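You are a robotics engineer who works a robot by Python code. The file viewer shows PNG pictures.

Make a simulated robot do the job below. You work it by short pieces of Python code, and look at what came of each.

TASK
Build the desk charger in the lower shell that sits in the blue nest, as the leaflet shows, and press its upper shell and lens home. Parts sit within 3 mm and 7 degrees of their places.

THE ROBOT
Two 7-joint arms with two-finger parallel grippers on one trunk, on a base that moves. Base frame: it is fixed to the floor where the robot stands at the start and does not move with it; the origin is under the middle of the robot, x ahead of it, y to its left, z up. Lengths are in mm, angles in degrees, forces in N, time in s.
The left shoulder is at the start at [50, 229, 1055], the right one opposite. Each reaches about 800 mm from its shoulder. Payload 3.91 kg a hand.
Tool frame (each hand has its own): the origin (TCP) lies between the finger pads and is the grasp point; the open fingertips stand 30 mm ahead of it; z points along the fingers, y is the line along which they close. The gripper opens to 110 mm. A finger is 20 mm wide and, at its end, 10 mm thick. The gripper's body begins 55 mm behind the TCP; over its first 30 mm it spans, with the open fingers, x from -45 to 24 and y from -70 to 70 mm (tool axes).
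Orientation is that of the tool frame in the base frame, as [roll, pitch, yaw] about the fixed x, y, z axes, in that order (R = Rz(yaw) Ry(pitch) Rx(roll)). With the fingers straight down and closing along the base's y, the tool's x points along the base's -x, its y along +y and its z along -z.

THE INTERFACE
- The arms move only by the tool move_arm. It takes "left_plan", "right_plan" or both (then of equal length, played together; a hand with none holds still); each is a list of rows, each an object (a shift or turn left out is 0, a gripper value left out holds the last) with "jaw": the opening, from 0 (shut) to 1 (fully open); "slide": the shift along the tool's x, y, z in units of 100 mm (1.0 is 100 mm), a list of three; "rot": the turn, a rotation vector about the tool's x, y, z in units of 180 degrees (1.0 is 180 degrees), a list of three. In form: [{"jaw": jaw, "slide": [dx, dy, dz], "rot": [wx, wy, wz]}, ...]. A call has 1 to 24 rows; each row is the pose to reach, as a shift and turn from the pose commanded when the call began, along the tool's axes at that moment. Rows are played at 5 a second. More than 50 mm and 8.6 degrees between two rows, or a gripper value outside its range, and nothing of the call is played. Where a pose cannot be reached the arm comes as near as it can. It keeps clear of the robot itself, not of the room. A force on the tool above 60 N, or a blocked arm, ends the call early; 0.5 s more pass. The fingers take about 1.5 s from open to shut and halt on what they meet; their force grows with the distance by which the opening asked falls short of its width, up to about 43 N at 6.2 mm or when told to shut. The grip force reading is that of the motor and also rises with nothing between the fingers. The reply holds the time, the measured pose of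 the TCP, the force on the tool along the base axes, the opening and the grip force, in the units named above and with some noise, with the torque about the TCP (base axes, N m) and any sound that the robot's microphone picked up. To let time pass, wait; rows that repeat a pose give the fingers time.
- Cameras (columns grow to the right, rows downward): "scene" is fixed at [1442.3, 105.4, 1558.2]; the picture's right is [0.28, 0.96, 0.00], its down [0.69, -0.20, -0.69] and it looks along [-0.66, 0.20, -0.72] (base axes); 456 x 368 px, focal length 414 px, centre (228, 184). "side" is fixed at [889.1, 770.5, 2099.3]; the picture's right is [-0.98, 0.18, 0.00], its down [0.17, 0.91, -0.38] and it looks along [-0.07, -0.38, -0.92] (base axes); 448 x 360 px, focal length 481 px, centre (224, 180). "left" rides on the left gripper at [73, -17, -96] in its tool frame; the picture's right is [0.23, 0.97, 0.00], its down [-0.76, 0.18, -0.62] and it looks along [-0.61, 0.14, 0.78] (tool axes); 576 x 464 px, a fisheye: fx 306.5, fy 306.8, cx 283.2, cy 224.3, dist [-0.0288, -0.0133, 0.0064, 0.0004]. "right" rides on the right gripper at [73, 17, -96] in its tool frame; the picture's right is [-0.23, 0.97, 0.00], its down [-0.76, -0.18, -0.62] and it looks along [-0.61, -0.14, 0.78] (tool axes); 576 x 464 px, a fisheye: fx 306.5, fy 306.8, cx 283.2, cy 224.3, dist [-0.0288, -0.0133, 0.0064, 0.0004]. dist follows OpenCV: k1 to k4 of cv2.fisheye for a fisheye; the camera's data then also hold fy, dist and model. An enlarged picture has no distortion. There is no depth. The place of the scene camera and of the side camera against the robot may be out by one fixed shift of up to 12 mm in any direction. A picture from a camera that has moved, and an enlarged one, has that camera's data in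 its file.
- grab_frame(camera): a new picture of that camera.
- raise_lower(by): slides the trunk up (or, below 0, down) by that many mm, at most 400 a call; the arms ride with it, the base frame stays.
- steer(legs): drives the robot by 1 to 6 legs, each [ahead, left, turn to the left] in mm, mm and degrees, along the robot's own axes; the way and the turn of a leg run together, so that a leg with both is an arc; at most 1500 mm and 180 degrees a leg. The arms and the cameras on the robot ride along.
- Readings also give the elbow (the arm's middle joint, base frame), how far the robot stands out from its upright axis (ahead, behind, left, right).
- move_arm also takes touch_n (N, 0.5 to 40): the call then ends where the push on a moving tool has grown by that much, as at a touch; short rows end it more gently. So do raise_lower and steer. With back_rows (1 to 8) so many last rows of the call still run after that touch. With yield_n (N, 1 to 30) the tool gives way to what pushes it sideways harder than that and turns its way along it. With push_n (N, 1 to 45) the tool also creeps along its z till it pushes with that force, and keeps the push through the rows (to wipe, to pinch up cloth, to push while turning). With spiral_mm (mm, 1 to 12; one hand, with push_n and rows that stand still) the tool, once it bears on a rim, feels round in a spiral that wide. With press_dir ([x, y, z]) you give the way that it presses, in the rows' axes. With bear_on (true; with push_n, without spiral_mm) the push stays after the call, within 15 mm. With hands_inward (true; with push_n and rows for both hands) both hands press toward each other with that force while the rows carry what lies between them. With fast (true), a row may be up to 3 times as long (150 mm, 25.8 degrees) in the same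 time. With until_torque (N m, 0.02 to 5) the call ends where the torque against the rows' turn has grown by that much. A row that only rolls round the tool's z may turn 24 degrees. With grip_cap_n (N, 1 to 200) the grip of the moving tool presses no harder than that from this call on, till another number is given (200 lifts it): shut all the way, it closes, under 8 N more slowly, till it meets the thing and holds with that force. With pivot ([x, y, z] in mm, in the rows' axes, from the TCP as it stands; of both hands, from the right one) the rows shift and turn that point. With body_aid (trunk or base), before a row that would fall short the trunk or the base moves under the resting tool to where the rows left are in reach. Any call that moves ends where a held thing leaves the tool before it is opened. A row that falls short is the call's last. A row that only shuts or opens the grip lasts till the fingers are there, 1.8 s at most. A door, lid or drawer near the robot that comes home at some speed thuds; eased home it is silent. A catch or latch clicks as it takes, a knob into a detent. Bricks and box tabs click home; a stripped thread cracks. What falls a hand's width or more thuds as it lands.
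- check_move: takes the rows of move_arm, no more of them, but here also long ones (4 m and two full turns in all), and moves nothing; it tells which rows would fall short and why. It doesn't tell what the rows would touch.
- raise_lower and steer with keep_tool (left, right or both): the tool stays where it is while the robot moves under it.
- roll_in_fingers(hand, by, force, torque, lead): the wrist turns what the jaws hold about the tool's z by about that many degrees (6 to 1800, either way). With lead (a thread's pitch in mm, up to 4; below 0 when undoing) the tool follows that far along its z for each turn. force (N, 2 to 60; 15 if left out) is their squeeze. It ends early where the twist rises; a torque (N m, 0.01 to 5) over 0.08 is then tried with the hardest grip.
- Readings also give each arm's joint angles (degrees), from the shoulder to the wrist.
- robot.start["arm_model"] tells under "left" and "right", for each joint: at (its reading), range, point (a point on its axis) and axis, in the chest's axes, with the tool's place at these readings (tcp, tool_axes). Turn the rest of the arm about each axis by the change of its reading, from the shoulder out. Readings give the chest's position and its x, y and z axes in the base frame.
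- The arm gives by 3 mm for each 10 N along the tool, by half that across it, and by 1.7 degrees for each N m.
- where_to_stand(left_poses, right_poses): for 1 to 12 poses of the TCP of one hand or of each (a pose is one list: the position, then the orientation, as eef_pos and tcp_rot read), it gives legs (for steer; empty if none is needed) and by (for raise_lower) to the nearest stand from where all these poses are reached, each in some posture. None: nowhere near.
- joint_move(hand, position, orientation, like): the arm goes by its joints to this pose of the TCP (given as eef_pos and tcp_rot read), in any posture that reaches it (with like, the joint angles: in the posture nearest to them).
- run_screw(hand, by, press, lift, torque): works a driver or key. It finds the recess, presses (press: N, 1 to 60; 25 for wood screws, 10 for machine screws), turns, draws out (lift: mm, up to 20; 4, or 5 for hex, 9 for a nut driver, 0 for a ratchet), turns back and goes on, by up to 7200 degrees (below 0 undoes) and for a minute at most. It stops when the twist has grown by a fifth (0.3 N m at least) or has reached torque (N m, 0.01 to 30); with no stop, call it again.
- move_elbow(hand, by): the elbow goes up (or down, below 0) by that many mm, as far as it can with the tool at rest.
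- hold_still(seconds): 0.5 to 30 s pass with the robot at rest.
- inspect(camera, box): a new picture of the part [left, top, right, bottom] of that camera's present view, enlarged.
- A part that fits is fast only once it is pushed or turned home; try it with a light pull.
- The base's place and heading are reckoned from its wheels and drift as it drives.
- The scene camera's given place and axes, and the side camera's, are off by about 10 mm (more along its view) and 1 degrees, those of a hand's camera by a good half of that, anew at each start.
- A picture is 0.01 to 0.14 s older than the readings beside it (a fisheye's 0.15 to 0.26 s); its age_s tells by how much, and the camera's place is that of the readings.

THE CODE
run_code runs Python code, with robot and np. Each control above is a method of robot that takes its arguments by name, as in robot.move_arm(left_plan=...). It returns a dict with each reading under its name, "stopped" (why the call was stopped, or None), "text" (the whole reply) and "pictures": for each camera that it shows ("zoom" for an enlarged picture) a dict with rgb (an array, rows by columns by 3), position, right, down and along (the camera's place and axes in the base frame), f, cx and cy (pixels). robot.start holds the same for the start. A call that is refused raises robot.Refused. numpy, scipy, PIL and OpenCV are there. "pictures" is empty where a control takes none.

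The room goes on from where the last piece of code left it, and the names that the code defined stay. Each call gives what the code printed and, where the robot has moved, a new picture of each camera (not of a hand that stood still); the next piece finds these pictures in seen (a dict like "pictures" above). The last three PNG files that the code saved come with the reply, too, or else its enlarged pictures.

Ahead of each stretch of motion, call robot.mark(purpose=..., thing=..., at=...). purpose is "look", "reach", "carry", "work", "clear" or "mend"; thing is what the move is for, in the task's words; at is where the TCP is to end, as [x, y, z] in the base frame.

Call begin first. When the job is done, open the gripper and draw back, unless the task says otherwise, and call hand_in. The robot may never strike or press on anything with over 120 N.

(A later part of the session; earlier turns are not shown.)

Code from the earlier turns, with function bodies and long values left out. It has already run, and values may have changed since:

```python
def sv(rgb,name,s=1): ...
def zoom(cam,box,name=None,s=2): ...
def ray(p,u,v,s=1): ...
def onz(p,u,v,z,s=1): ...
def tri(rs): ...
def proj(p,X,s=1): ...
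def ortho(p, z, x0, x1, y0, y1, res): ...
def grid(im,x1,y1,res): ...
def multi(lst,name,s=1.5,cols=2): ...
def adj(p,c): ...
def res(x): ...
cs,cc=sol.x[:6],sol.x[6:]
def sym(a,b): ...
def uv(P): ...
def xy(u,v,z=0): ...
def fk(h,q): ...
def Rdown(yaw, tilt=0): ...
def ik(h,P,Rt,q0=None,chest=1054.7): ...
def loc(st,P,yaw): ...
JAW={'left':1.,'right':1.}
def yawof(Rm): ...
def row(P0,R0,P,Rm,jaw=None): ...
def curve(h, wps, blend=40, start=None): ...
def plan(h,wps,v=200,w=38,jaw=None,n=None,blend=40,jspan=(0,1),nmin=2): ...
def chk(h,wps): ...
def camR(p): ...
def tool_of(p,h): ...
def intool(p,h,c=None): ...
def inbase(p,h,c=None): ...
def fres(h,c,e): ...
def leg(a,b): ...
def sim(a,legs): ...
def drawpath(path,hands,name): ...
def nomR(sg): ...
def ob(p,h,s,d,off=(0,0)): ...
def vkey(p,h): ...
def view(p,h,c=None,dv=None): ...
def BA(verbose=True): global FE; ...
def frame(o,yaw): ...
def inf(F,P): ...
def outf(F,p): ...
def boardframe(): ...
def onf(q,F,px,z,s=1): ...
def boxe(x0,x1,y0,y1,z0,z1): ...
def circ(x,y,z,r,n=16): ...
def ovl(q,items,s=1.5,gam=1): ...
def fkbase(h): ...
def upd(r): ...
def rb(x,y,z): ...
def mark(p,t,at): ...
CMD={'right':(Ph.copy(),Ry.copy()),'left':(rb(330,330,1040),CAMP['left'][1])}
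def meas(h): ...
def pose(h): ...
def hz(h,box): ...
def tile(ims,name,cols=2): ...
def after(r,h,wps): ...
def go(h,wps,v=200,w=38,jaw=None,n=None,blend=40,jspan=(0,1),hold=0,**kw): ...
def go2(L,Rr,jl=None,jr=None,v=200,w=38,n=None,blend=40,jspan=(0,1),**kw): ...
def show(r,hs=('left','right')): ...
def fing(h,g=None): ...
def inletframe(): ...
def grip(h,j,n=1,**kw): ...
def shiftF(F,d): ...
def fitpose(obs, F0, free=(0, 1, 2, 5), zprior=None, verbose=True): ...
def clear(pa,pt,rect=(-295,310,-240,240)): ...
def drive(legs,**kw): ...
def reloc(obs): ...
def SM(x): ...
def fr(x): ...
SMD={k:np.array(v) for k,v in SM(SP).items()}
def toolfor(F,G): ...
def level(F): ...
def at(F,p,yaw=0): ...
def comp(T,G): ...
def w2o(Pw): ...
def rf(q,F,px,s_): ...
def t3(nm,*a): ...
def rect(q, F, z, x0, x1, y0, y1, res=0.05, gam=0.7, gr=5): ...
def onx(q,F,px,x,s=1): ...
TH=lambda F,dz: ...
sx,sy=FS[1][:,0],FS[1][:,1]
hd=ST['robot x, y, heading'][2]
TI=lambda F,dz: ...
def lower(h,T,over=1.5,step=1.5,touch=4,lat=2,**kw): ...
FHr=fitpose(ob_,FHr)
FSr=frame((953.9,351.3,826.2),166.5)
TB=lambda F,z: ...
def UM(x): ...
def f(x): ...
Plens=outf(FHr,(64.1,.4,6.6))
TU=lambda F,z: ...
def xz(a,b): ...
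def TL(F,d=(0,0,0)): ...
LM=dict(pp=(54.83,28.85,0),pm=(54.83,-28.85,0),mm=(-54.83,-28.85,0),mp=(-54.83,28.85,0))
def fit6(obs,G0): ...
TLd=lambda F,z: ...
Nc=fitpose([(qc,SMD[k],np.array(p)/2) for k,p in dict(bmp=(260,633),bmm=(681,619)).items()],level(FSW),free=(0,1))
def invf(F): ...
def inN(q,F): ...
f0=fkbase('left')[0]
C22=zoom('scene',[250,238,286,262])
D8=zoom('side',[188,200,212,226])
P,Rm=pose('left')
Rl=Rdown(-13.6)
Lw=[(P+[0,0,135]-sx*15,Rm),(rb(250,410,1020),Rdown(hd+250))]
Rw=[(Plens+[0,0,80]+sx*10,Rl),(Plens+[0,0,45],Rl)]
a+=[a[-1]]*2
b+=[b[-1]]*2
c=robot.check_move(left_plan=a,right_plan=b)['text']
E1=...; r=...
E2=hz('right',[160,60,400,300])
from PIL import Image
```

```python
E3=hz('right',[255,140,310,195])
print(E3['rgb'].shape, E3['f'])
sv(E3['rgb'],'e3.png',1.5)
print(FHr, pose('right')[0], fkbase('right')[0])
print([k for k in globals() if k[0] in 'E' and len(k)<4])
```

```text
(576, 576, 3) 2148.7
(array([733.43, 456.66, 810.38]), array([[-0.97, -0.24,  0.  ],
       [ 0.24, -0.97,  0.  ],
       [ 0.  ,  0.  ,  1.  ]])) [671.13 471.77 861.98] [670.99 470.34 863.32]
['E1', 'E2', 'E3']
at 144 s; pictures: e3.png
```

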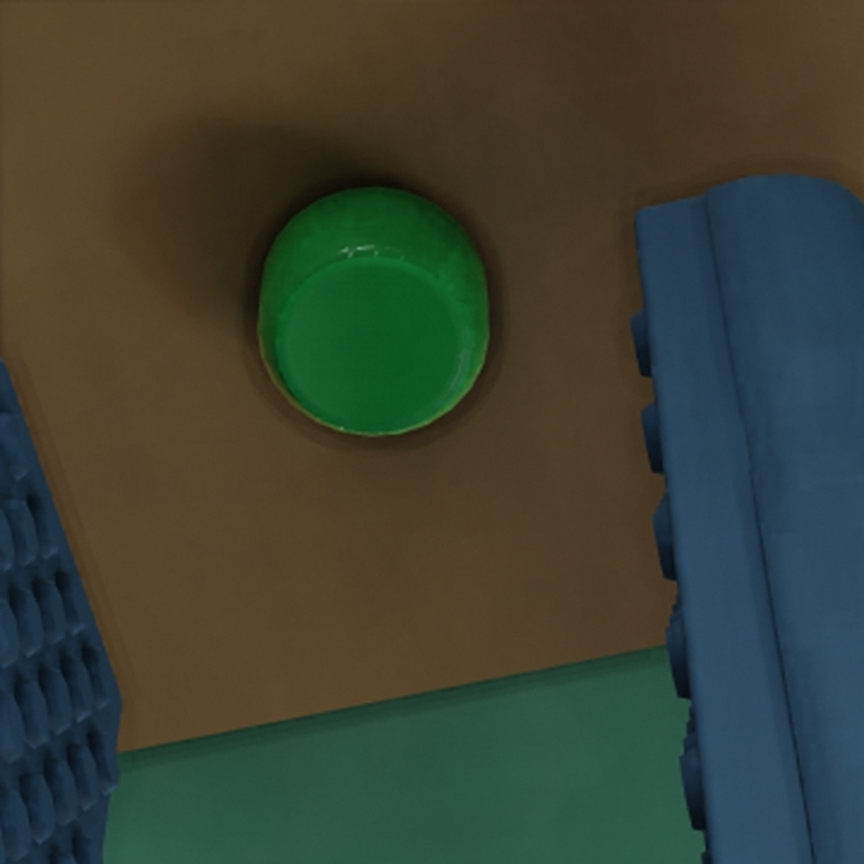

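```python
P,R=pose('right')
print(E3.keys())
for z in (818,817,816,815,814):
    p=onz(E3,372,345,z,1.5); print(z,p,R.T@(p-P))
# holder edges in E1 -> frame
for z in (811.4,810.4,809.4,808.4):
    print(z,[np.round(onf(E1,FHr,px,z-810.38,1.6),1) for px in [(250,761),(658,681),(849,0),(917,545)]], [np.round(onf(E2,FHr,px,z-810.38,1),1) for px in [(65,0),(170,285),(372,0),(404,290)]])
```

```text
dict_keys(['position', 'right', 'down', 'along', 'f', 'cx', 'cy', 'age_s', 'rgb', 'gap'])
818 [677.78 471.78 818.  ] [ 6.46 -1.58 43.98]
817 [677.35 472.03 817.  ] [ 5.98 -1.71 44.98]
816 [676.92 472.27 816.  ] [ 5.51 -1.84 45.98]
815 [676.49 472.51 815.  ] [ 5.03 -1.98 46.98]
814 [676.06 472.75 814.  ] [ 4.56 -2.11 47.98]
811.4 [array([ 81.3, -21. ,   1. ]), array([81.1,  9.1,  1. ]), array([37.6, 28.2,  1. ]), array([74.3, 28.2,  1. ])] [array([ -6.5, -31.3,   1. ]), array([ 58.1, -32.5,   1. ]), array([ 6.9, 28.9,  1. ]), array([73.1, 27.9,  1. ])]
810.4 [array([ 81.9, -21.2,   0. ]), array([81.7,  9.1,  0. ]), array([37.9, 28.3,  0. ]), array([74.9, 28.3,  0. ])] [array([ -6.5, -31.7,   0. ]), array([ 58.6, -32.9,   0. ]), array([ 7. , 28.9,  0. ]), array([73.7, 28. ,  0. ])]
809.4 [array([ 82.5, -21.5,  -1. ]), array([82.3,  9. , -1. ]), array([38.3, 28.4, -1. ]), array([75.5, 28.4, -1. ])] [array([ -6.5, -32. ,  -1. ]), array([ 59. , -33.2,  -1. ]), array([ 7.1, 29. , -1. ]), array([74.3, 28.1, -1. ])]
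808.4 [array([ 83.2, -21.7,  -2. ]), array([82.9,  9. , -2. ]), array([38.6, 28.5, -2. ]), array([76. , 28.5, -2. ])] [array([ -6.5, -32.3,  -2. ]), array([ 59.5, -33.5,  -2. ]), array([ 7.2, 29.1, -2. ]), array([74.8, 28.1, -2. ])]
at 144 s; pictures: none, as the robot has not moved
```

```python
v1,v2,v3=[view(e,'right') for e in (E1,E2,E3)]
print(v3['position'],E3['position'])
for z in (818,817,816,815,814):
    p=onz(v3,372,345,z,1.5); print(z,p,R.T@(p-P))
for z in (811.4,810.4,809.4,808.4):
    print(z,[np.round(onf(v1,FHr,px,z-810.38,1.6),1) for px in [(250,761),(658,681),(849,0),(917,545)]], [np.round(onf(v2,FHr,px,z-810.38,1),1) for px in [(65,0),(170,285),(372,0),(404,290)]])
```

```text
[735.59 436.9  965.97] [738.09 438.08 957.98]
818 [670.57 471.92 818.  ] [-0.59 -0.02 43.98]
817 [670.13 472.16 817.  ] [-1.07 -0.15 44.98]
816 [669.69 472.4  816.  ] [-1.55 -0.27 45.98]
815 [669.25 472.63 815.  ] [-2.03 -0.4  46.98]
814 [668.81 472.87 814.  ] [-2.52 -0.53 47.98]
811.4 [array([ 89.6, -20.4,   1. ]), array([89.5, 11.4,  1. ]), array([43.4, 31.6,  1. ]), array([82.3, 31.6,  1. ])] [array([ -3.3, -31.2,   1. ]), array([ 65. , -32.5,   1. ]), array([10.9, 32.2,  1. ]), array([81.1, 31.3,  1. ])]
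810.4 [array([ 90.2, -20.6,   0. ]), array([90.1, 11.4,  0. ]), array([43.7, 31.7,  0. ]), array([82.9, 31.7,  0. ])] [array([ -3.3, -31.5,   0. ]), array([ 65.4, -32.9,   0. ]), array([11. , 32.3,  0. ]), array([81.6, 31.4,  0. ])]
809.4 [array([ 90.8, -20.9,  -1. ]), array([90.7, 11.3, -1. ]), array([44. , 31.8, -1. ]), array([83.5, 31.8, -1. ])] [array([ -3.3, -31.8,  -1. ]), array([ 65.9, -33.2,  -1. ]), array([11.1, 32.4, -1. ]), array([82.2, 31.5, -1. ])]
808.4 [array([ 91.4, -21.1,  -2. ]), array([91.3, 11.3, -2. ]), array([44.4, 31.9, -2. ]), array([84.1, 31.9, -2. ])] [array([ -3.2, -32.1,  -2. ]), array([ 66.4, -33.5,  -2. ]), array([11.2, 32.5, -2. ]), array([82.8, 31.5, -2. ])]
at 144 s; pictures: none, as the robot has not moved
```

```python
Pg=np.array([670.2,472.1,842.2])
mark('reach','green lens',Pg)
r=go('right',[(Pg,Rl)],v=60,touch_n=4,hold=1)
print(r['text'])
print(pose('right')[0],fkbase('right')[0])
E4=hz('right',[225,130,345,250]); sv(E4['rgb'],'e4.png',1.5)
```

```text
right raw [669.2 471.8 843.6] fk [670.32 472.09 842.44] cmd [670.2 472.1 842.2] yaw -13.10 F [0.2, -0.4, 0.4] T [-0.02, -0.03, 0.01] gap 28.1 grip 0.1 q [ 89.  59. -98. 140. -97.  85. -10.] elb 1061.7
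t 145.0 chest z 1068.3 stopped: None {}
time_s: 145.0
left_eef_pos: [1269.1, 370.3, 1022.3]
left_tcp_rot: [-180.0, 0.2, 146.1]
left_force: [0.3, 0.2, 0.0]
left_ft_torque: [-0.02, -0.01, 0.01]
left_finger_gap: 70.0
left_grip_force: 0.0
left_joint angles: [93.7, 99.4, -61.2, 127.2, -69.5, 115.7, -77.9]
left_elbow: [1449.4, 568.0, 1078.0]
right_eef_pos: [669.2, 471.8, 843.6]
right_tcp_rot: [-179.9, 0.3, -13.1]
right_force: [0.2, -0.4, 0.4]
right_ft_torque: [-0.02, -0.03, 0.01]
right_finger_gap: 28.1
right_grip_force: 0.1
right_joint angles: [89.0, 59.4, -97.9, 139.5, -97.0, 85.0, -10.1]
right_elbow: [405.6, 609.2, 1061.7]
right joints allow a turn about the tool's z of: [180.0, -160.0]
trunk travel left (down, up): [-288.0, 215.0]
robot x, y, heading: [928.8, 710.5, -104.0]
stands out: [350.0, 295.0, 601.0, 546.0]
chest position: [929.8, 711.1, 1068.3]
chest axes: [[-0.2367, -0.9716, 0.0], [0.9716, -0.2367, 0.0], [0.0, 0.0, 1.0]]
[670.2 472.1 842.2] [670.32 472.09 842.44]
at 145 s; pictures: scene, right, side, e4.png
```

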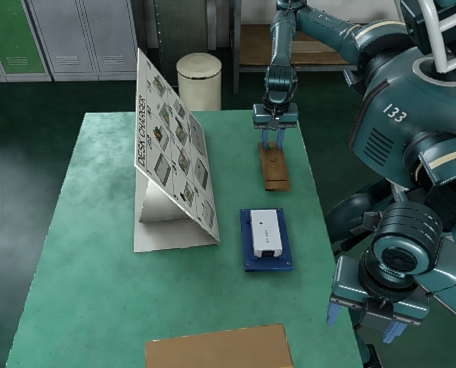

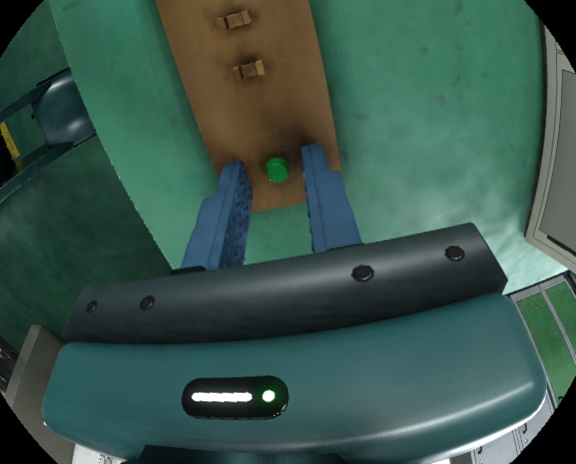

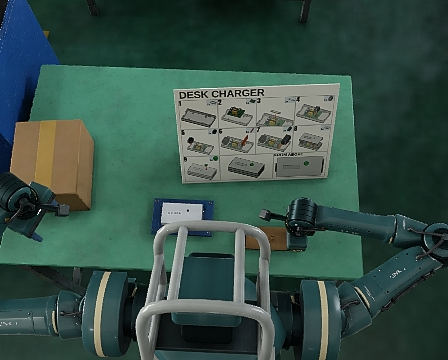

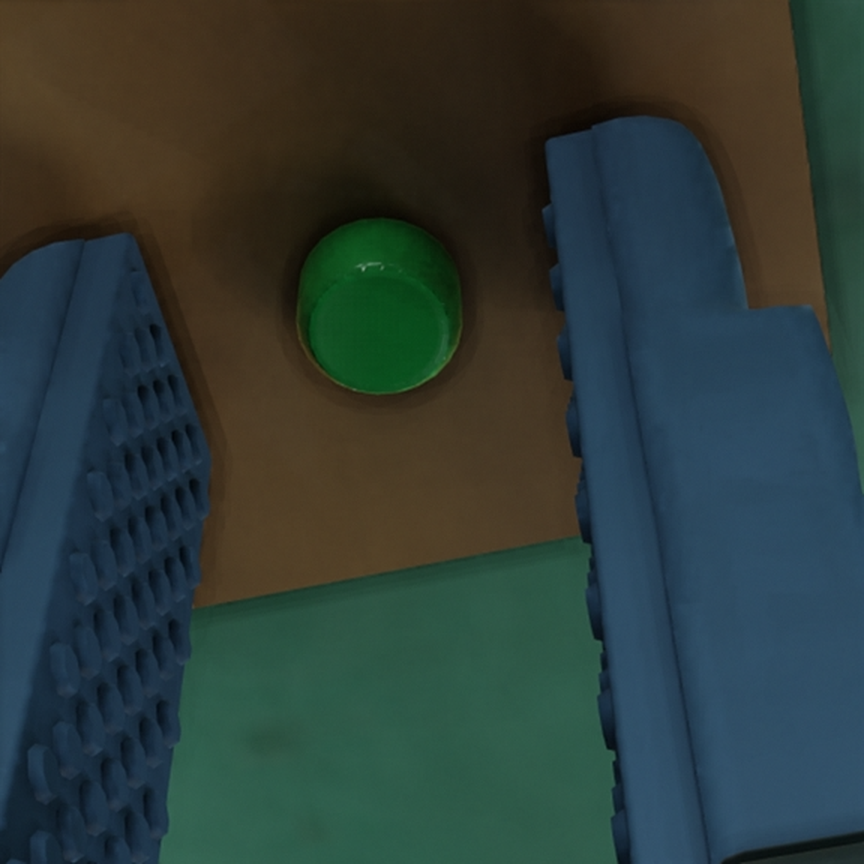

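```python
P,R=pose('right')
v4=view(E4,'right')
for z in (819,818,817,816,815,814):
    p=onz(v4,380,334,z,1.5); p3=onz(v3,372,345,z,1.5)
    a=onz(v4,297,320,z-2,1.5); b=onz(v4,462,312,z-2,1.5)
    a3=onz(v3,258,325,z-2,1.5); b3=onz(v3,490,325,z-2,1.5)
    print(z,p,R.T@(p-P),p3, round(np.linalg.norm(a-b),2), round(np.linalg.norm(a3-b3),2))
```

```text
819 [671.51 470.65 819.  ] [ 1.62  1.1  23.2 ] [671.01 471.69 819.  ] 11.44 11.66
818 [671.02 470.92 818.  ] [ 1.07  0.96 24.2 ] [670.57 471.92 818.  ] 11.52 11.74
817 [670.52 471.18 817.  ] [ 0.53  0.82 25.2 ] [670.13 472.16 817.  ] 11.61 11.82
816 [670.03 471.44 816.  ] [-0.02  0.68 26.2 ] [669.69 472.4  816.  ] 11.7 11.9
815 [669.53 471.7  815.  ] [-0.56  0.54 27.2 ] [669.25 472.63 815.  ] 11.79 11.97
814 [669.03 471.97 814.  ] [-1.1  0.4 28.2] [668.81 472.87 814.  ] 11.88 12.05
at 145 s; pictures: none, as the robot has not moved
```

```python
r=grip('right',0,grip_cap_n=30)
print(r['text'][:700])
E5=hz('right',[245,135,315,205]); sv(E5['rgb'],'e5.png',1.5)
```

```text
right raw [669.2 472.  843.7] fk [670.22 471.71 842.87] cmd [670.2 472.1 842.2] yaw -13.10 F [-0.1, -0.6, 0.1] T [0.0, 0.01, 0.01] gap 10.5 grip 23.8 q [ 89.  59. -98. 140. -97.  85. -10.] elb 1061.7
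t 146.5 chest z 1068.3 stopped: None {'left_mean force': [0.03, 0.07, -0.02], 'right_mean force': [-0.01, -0.24, -0.07]}
time_s: 146.5
left_eef_pos: [1269.1, 370.3, 1022.3]
left_tcp_rot: [-180.0, 0.2, 146.1]
left_force: [-0.2, -0.4, -0.7]
left_mean force: [0.03, 0.07, -0.02]
left_ft_torque: [0.01, 0.01, -0.05]
left_finger_gap: 70.0
left_grip_force: 0.0
left_joint angles: [93.7, 99.4, -61.2, 127.2, -69.5, 115.7, -77.9]
left_elbow: [1449.4, 568.0, 1078.0]
right_eef_pos: [669.2, 472.0, 843.7]
right_tcp_rot: [-179.9, 0.3, -13.1]
right_force: [-0.1, -0.6, 0.1]
right_mean force: [-0.01, -0.24, -0.07]
right_ft_torque: [0.0, 0.01, 0.01]
right_finger_gap: 10.5
right_grip_force: 23.8
right_joint angles: [89.1, 59.4, -97.9, 139.5, -97.0, 85.0, -10.0]
right_elbow: [405.6, 609.2, 1061.7]
right joints allow a turn about the
at 147 s; pictures: scene, right, side, e5.png
```

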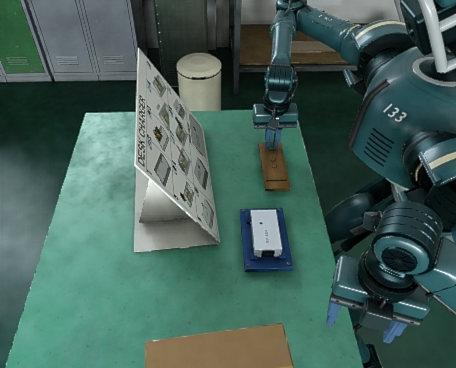

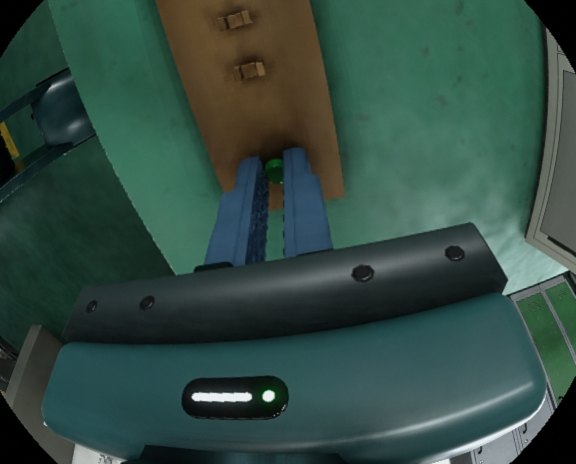

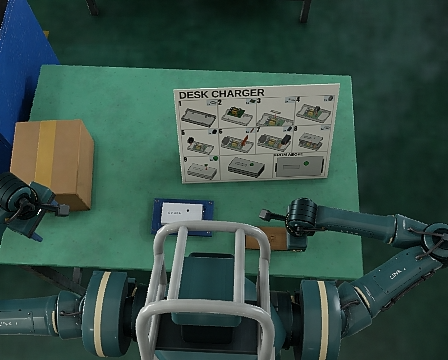

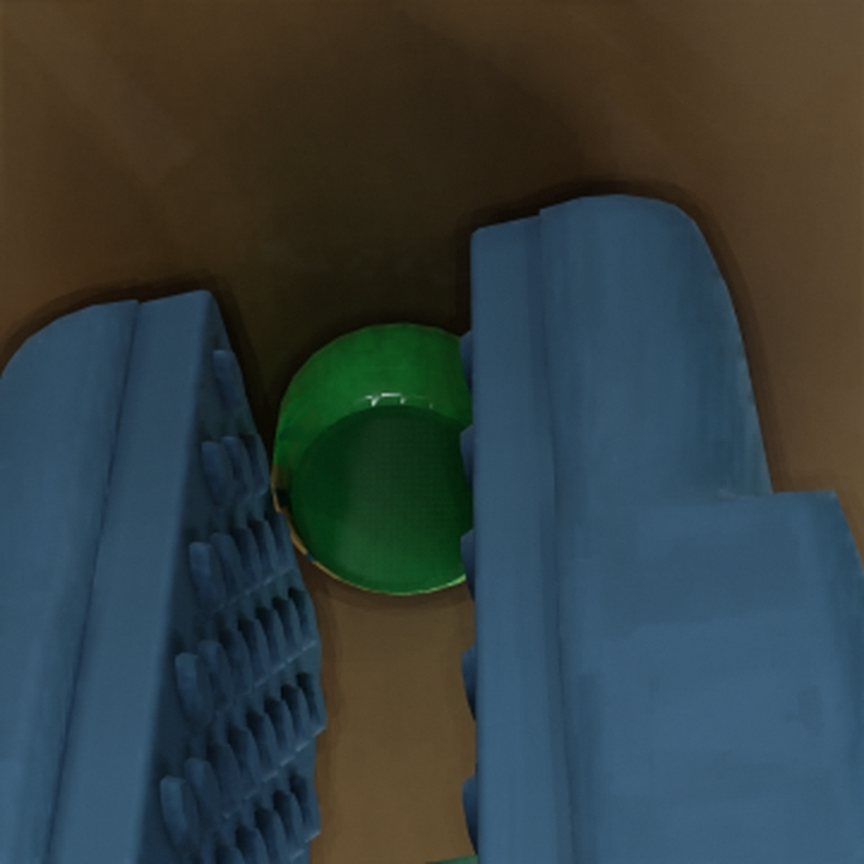

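```python
t5=intool(E5,'right')
for z in (24,25,26,27): print(z,onz(t5,393,497,z,1.5))
print(FSr, LM['h'])
hole=FSr[0]+FSr[1]@np.array([16.04+0.1,8.98+0.6,13.4]); print(hole)
Ph=np.array([hole[0],hole[1],hole[2]+31.5+20])
print(Ph)
mark('carry','green lens',Ph)
r=go('right',[(Pg+[0,0,58],Rl),(Ph+[0,0,12],Rl),(Ph,Rl)],v=170,blend=25,hold=2)
E6=hz('right',[235,110,325,200]); sv(E6['rgb'],'e6.png',1.5)
```

```text
24 [ 0.81  0.18 24.  ]
25 [ 0.26  0.03 25.  ]
26 [-0.29 -0.11 26.  ]
27 [-0.83 -0.26 27.  ]
(array([953.9, 351.3, 826.2]), array([[-0.97, -0.23,  0.  ],
       [ 0.23, -0.97,  0.  ],
       [ 0.  ,  0.  ,  1.  ]])) (16.04, 8.98, 0)
[935.97 345.75 839.6 ]
[935.97 345.75 891.1 ]
right raw [937.6 345.1 890. ] fk [937.4  345.16 890.97] cmd [935.97 345.75 891.1 ] yaw -13.10 F [0.3, 0.3, 0.3] T [0.0, 0.01, 0.03] gap 10.5 grip 24.0 q [ 94.  -1. -92.  94. -86.  88.   4.] elb 1091.7
t 149.4 chest z 1070.9 stopped: None {'left_mean force': [0.28, 0.0, 0.2], 'right_mean force': [0.42, -0.13, -0.25]}
at 149 s; pictures: scene, right, side, e6.png
```

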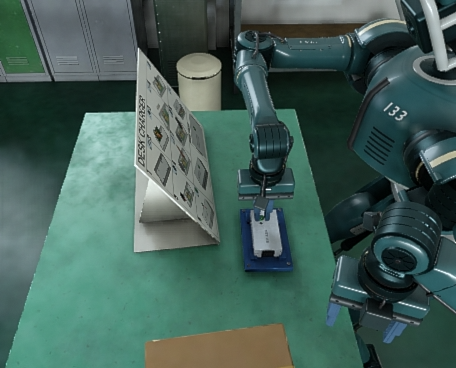

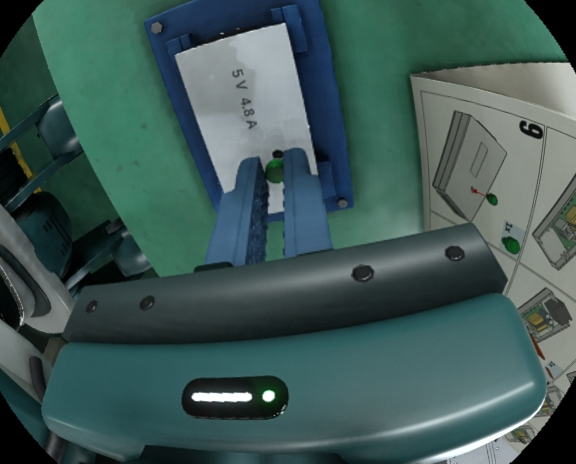

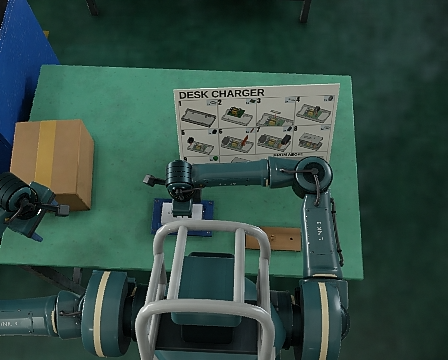

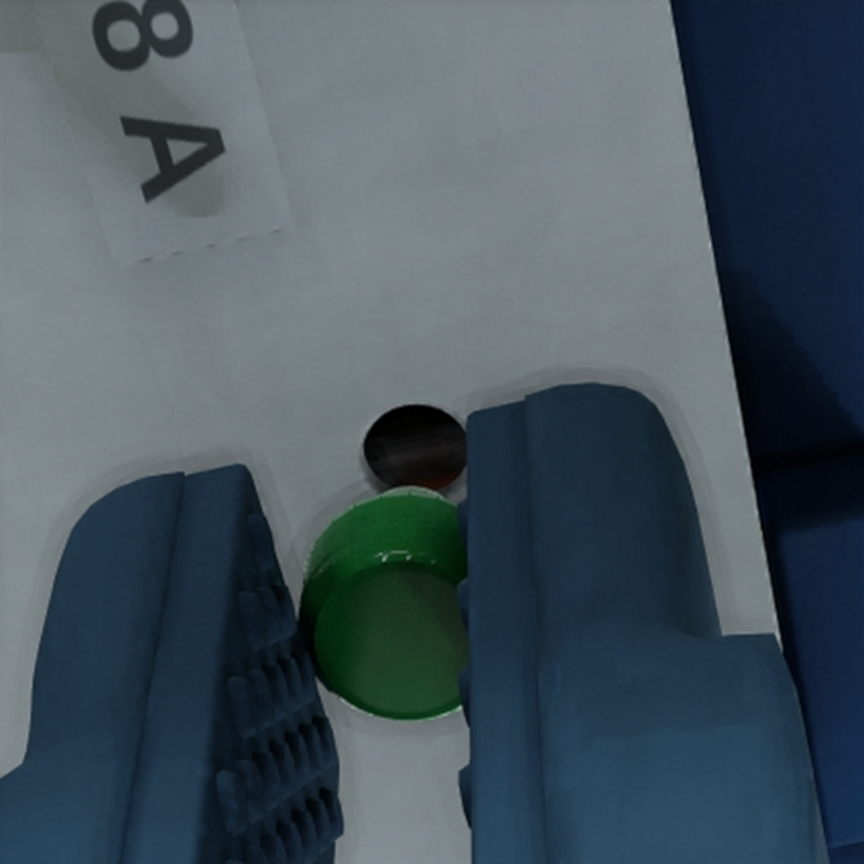

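```python
E7=hz('right',[255,138,305,188]); sv(E7['rgb'],'e7.png',1.6)
E8=hz('right',[130,0,380,250]); sv(E8['rgb'],'e8.png',2)
E9=zoom('scene',[235,190,300,265],'e9.png',2)
```

```text
at 149 s; pictures: e7.png, e8.png, e9.png
```

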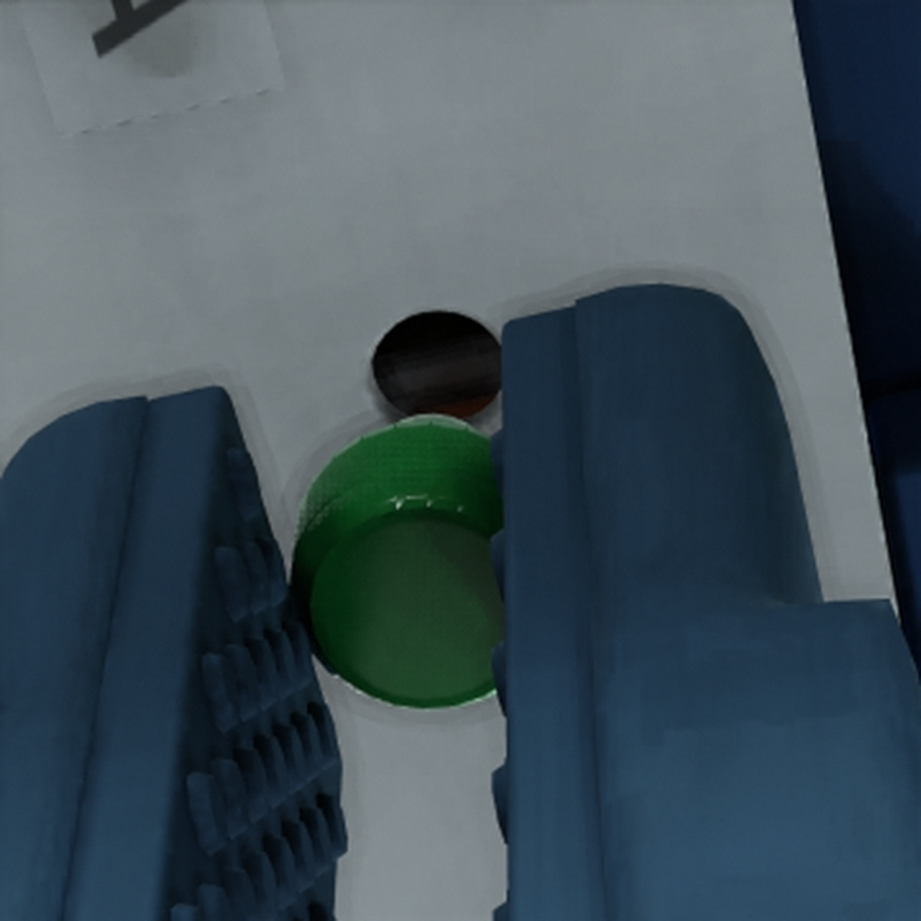

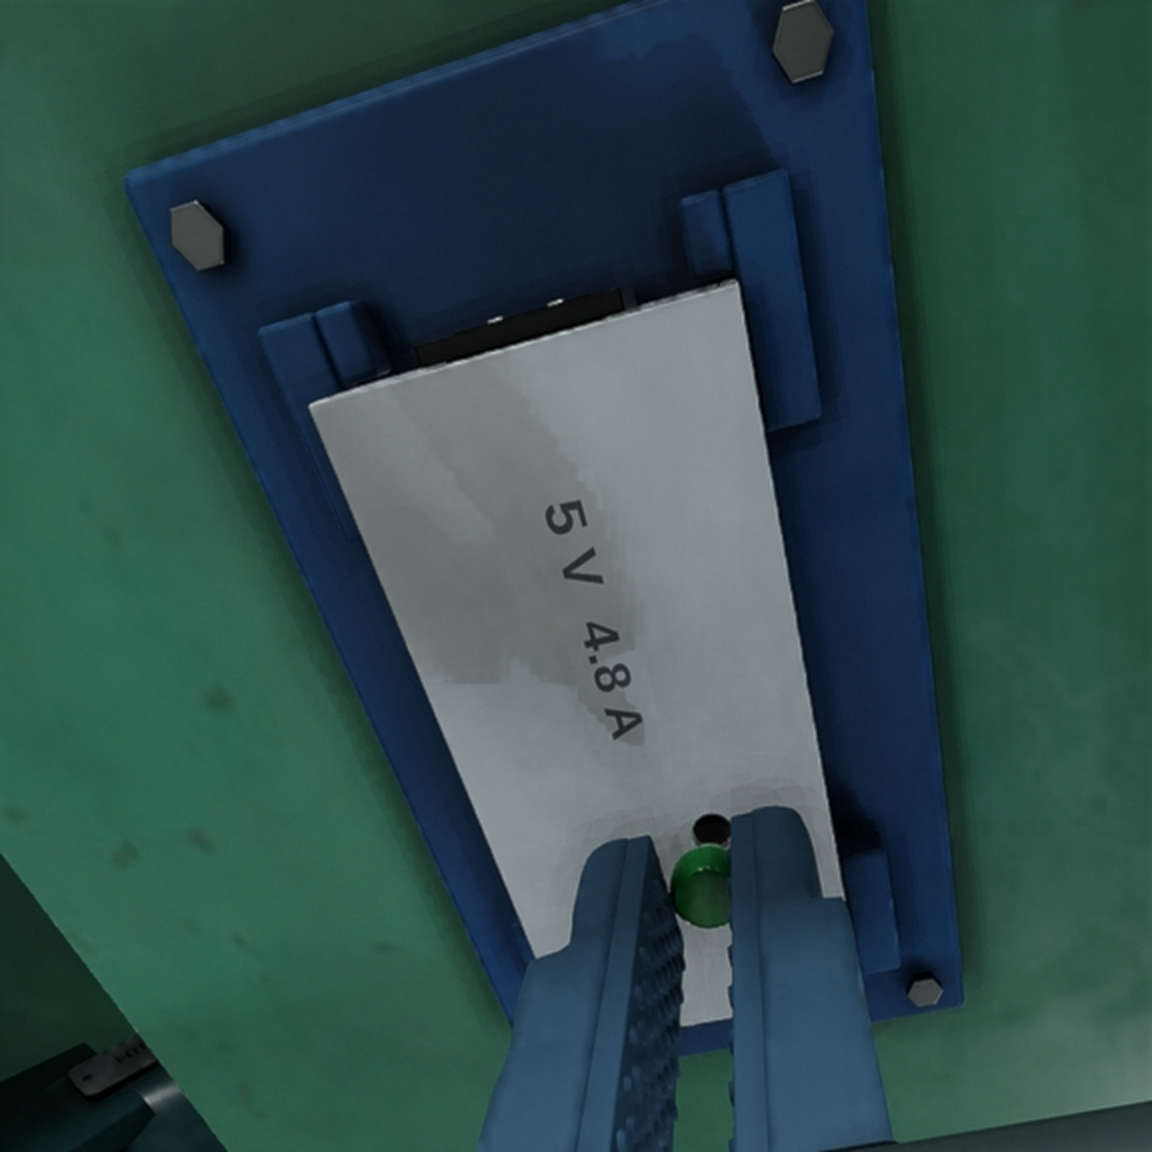

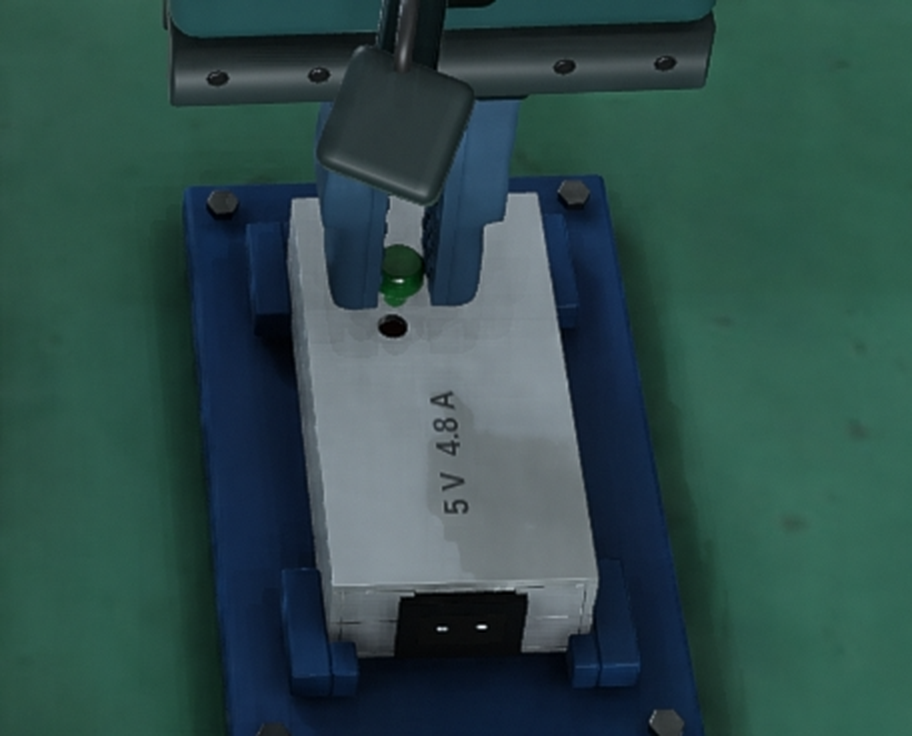

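```python
P,R=pose('right')
v8=view(E8,'right'); v7=view(E7,'right'); v6=view(E6,'right')
def lid(x,y): return np.array([x+0.1,y+0.6,13.4])
obs=[(v8,SMD['bmm'],np.array([197,236])/2),(v8,SMD['bmp'],np.array([802,41])/2),(v8,SMD['bpp'],np.array([924,992])/2),
     (v8,lid(-54.83,-28.85),np.array([309,405])/2),(v8,lid(-54.83,28.85),np.array([738,281])/2),(v8,lid(16.04,8.98),np.array([711,831])/2)]
Fa=fitpose(obs,FSr)
print(Fa)
Fb=fitpose(obs,FSr,free=(0,1,2,3,4,5)); print(Fb)
t7=intool(E7,'right')
for F in (Fa,Fb):
    F=F if len(F)==2 and np.shape(F[1])==(3,3) else F[0]
    h=F[0]+F[1]@lid(16.04,8.98); print('hole',h,R.T@(h-P))
for z in (49,50,51,52,53,54):
    c=onz(t7,439,366,z,1.6); a=onz(t7,373,368,z,1.6); b=onz(t7,439,310,z,1.6)
    print(z,c,np.linalg.norm(a-c),np.linalg.norm(b-c))
for z in (24,25,26): print('lens top',z,onz(t7,422,604,z,1.6))
```

```text
fit [951.92 351.16 825.79] yaw 166.28 tilt [0. 0.] rms 0.90 max 1.6
(array([951.92, 351.16, 825.79]), array([[-0.97, -0.24,  0.  ],
       [ 0.24, -0.97,  0.  ],
       [ 0.  ,  0.  ,  1.  ]]))
fit [951.88 351.19 825.43] yaw 166.27 tilt [-0.47  0.89] rms 0.51 max 1.0
(array([951.88, 351.19, 825.43]), array([[-0.97, -0.24, -0.01],
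       [ 0.24, -0.97,  0.02],
       [-0.01,  0.01,  1.  ]]))
hole [933.96 345.68 839.19] [-1.93  0.54 51.91]
hole [933.82 345.92 838.77] [-2.13  0.34 52.33]
49 [-0.37  0.6  49.  ] 3.1764041082266115 2.8781892532259383
50 [-0.84  0.48 50.  ] 3.1971663520254925 2.8970022458234452
51 [-1.3   0.36 51.  ] 3.2179285958243735 2.9158152384209792
52 [-1.77  0.24 52.  ] 3.238690839623258 2.934628231018486
53 [-2.23  0.12 53.  ] 3.259453083422145 2.9534412236160192
54 [-2.7  0.  54. ] 3.280215327221026 2.9722542162135404
lens top 24 [ 0.88  0.31 24.  ]
lens top 25 [ 0.33  0.17 25.  ]
lens top 26 [-0.21  0.03 26.  ]
at 149 s; pictures: none, as the robot has not moved
```

```python
im=Image.fromarray(E9['rgb']).crop((175,110,225,180)).resize((800,1120),Image.BICUBIC)
a=(np.array(im)/255.)**0.7*255
Image.fromarray(a.astype('uint8')).save('e9c.png')
E10=zoom('side',[150,175,216,240],'e10.png',2)
```

```text
at 149 s; pictures: e9c.png, e10.png
```

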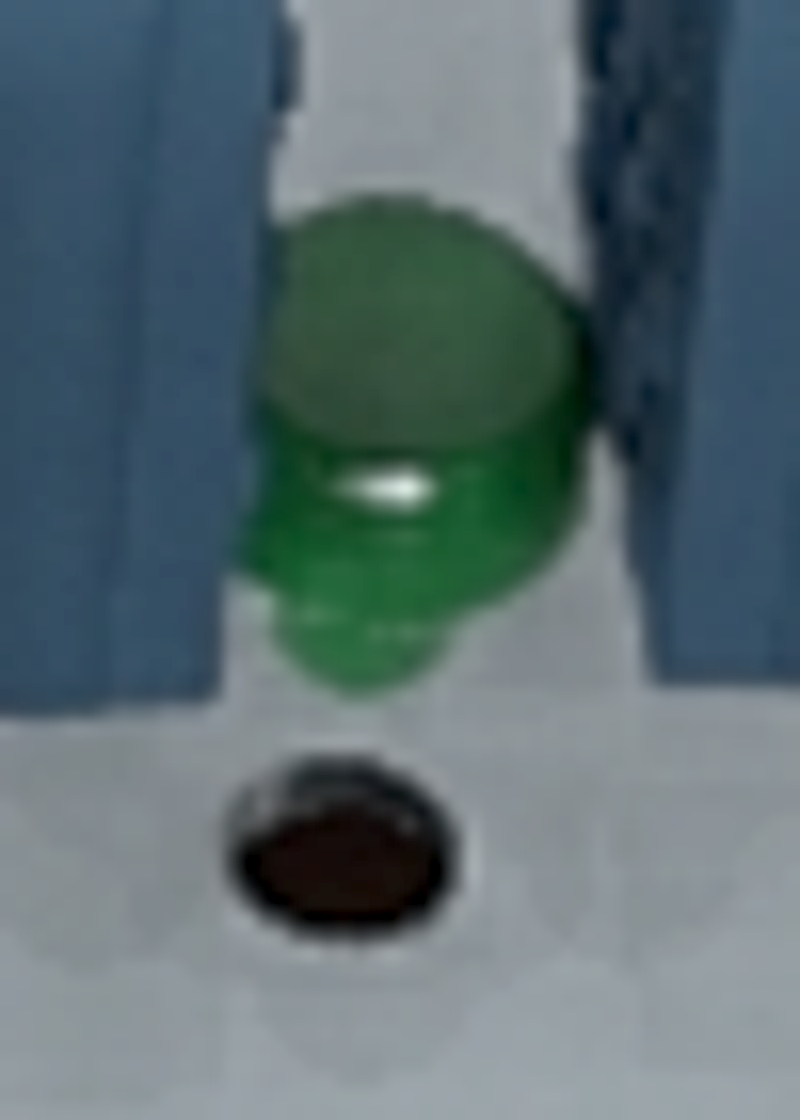

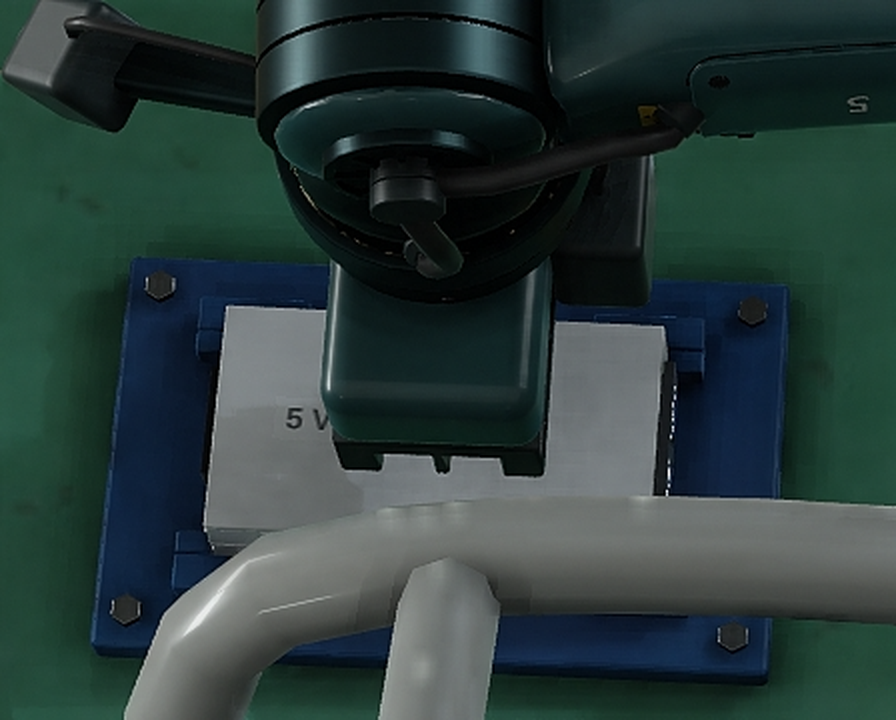

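```python
q9=adj(E9,cc)
def px9(u,v): return np.array([175+u/16,110+v/16])
hc=onf(q9,Nc,px9(343,848),13.4,1); print('hole in nest frame (scene)',hc)
for z in (24,25.3,26.7,28,29):
    l=onf(q9,Nc,px9(415,325),13.4+z,1); print('lens top dz',z,l-hc)
print('hand cam: hole - lens top, in shell axes')
for z in (50,51,52,53,54):
    c=onz(t7,439,366,z,1.6); l=onz(t7,422,604,25.3,1.6); d=R@(l-c); print(z-25.3, Fa[1].T@d)
for z in (8,10,12,14):
    l=onf(q9,Nc,px9(360,650),13.4+z,1); print('tip dz',z,l-hc)
```

```text
hole in nest frame (scene) [17.84  8.8  13.4 ]
lens top dz 24 [-0.49 -0.38 24.  ]
lens top dz 25.3 [-1.54 -0.18 25.3 ]
lens top dz 26.7 [-2.68  0.04 26.7 ]
lens top dz 28 [-3.74  0.24 28.  ]
lens top dz 29 [-4.56  0.39 29.  ]
hand cam: hole - lens top, in shell axes
24.7 [-1.01 -0.35 24.7 ]
25.7 [-1.47 -0.23 25.7 ]
26.7 [-1.94 -0.12 26.7 ]
27.7 [-2.4  0.  27.7]
28.7 [-2.87  0.12 28.7 ]
tip dz 8 [ 0.78 -0.03  8.  ]
tip dz 10 [-0.82  0.27 10.  ]
tip dz 12 [-2.41  0.56 12.  ]
tip dz 14 [-4.01  0.86 14.  ]
at 149 s; pictures: none, as the robot has not moved
```

```python
Pt=P+Fa[1]@np.array([1.55,0.2,0])+[0,0,-19.7]
mark('carry','green lens',Pt)
r=lower('right',(Pt,Rl),over=0.5,step=1.4,touch=4,lat=2)
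print(r.get('heard'), r['stopped'])
E11=hz('right',[255,138,305,188]); sv(E11['rgb'],'e11.png',1.6)
E12=zoom('scene',[235,190,300,265],'e12.png',2)
```

```text
right raw [934.2 346.1 880.5] fk [935.07 346.1  880.01] cmd [934.42 345.93 880.14] yaw -13.10 F [-0.4, 0.1, 1.3] T [-0.03, 0.03, -0.01] gap 10.5 grip 24.0 q [ 93.  -0. -93.  95. -87.  87.   4.] elb 1085.2
t 152.2 chest z 1070.8 stopped: stopped in row 11 (right  {}
sank [ 2.33 -0.94 10.96] of 19.700000000000045
None stopped in row 11 (right
at 152 s; pictures: scene, right, side, e11.png, e12.png
```

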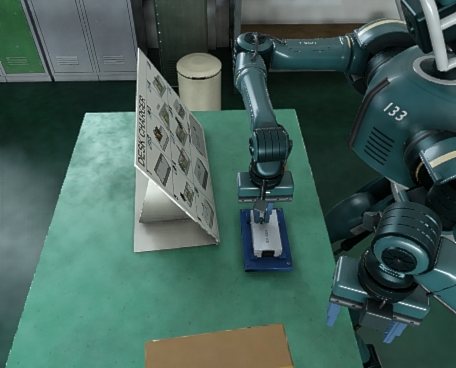

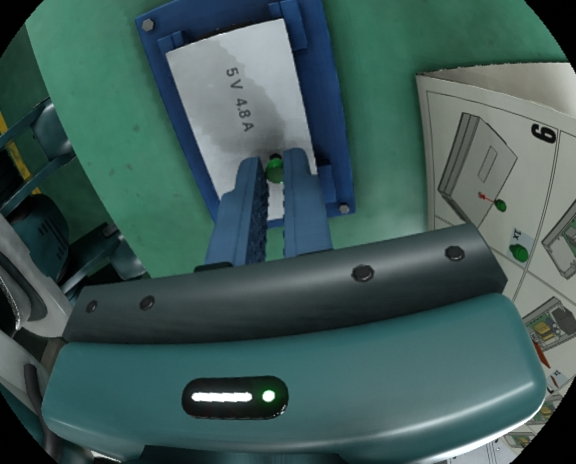

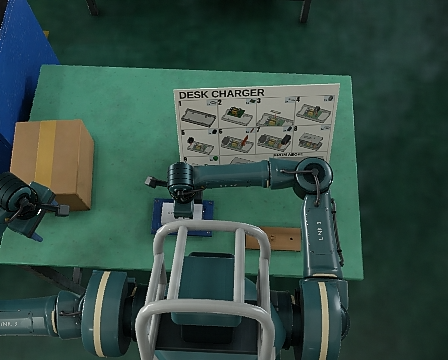

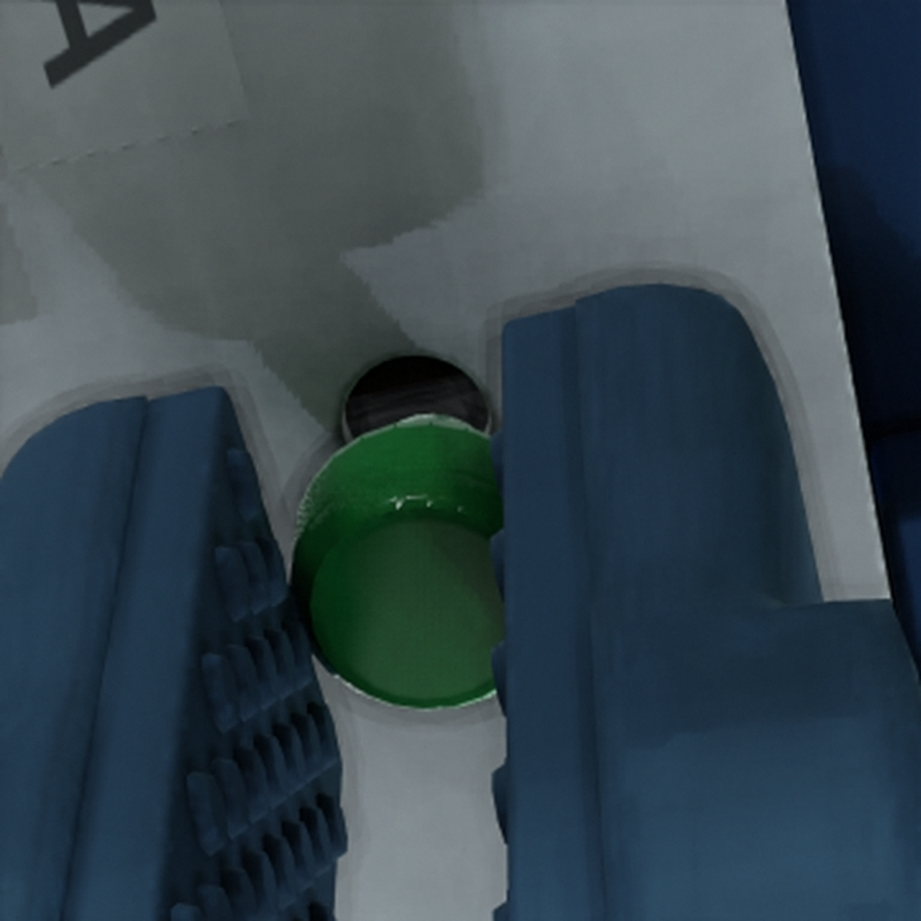

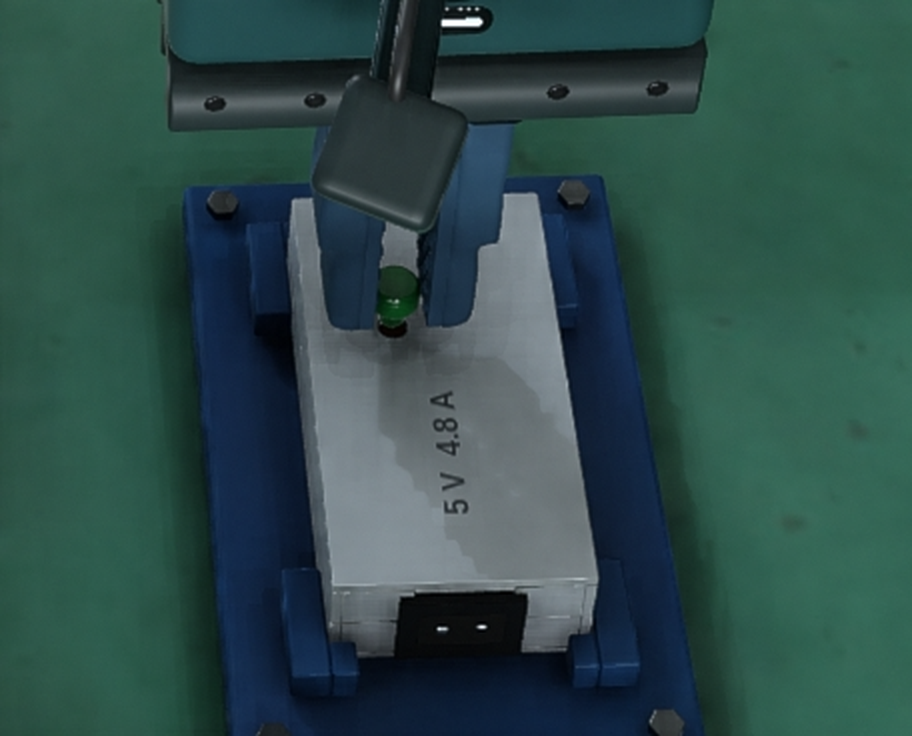

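```python
print(r['stopped'])
P,R=pose('right')
E13=hz('right',[130,0,380,250]); sv(E13['rgb'],'e13.png',2)
im=Image.fromarray(E12['rgb']).crop((175,110,225,180)).resize((800,1120),Image.BICUBIC)
a=(np.array(im)/255.)**0.7*255
Image.fromarray(a.astype('uint8')).save('e12c.png')
t11=intool(E11,'right')
for z in (39,40,41,42,43):
    c=onz(t11,416,416,z,1.6); a=onz(t11,343,418,z,1.6); b=onz(t11,414,355,z,1.6)
    print(z,c,np.linalg.norm(a-c),np.linalg.norm(b-c))
```

```text
stopped in row 11 (right 
39 [ 2.14  0.19 39.  ] 3.3158821683077444 2.9857385980579836
40 [ 1.66  0.06 40.  ] 3.339071867529131 3.0066194305267517
41 [ 1.18 -0.07 41.  ] 3.362261566750517 3.027500262995535
42 [ 0.7 -0.2 42. ] 3.3854512659718967 3.048381095464303
43 [ 0.22 -0.33 43.  ] 3.408640965193286 3.069261927933085
at 152 s; pictures: e13.png, e12c.png
```

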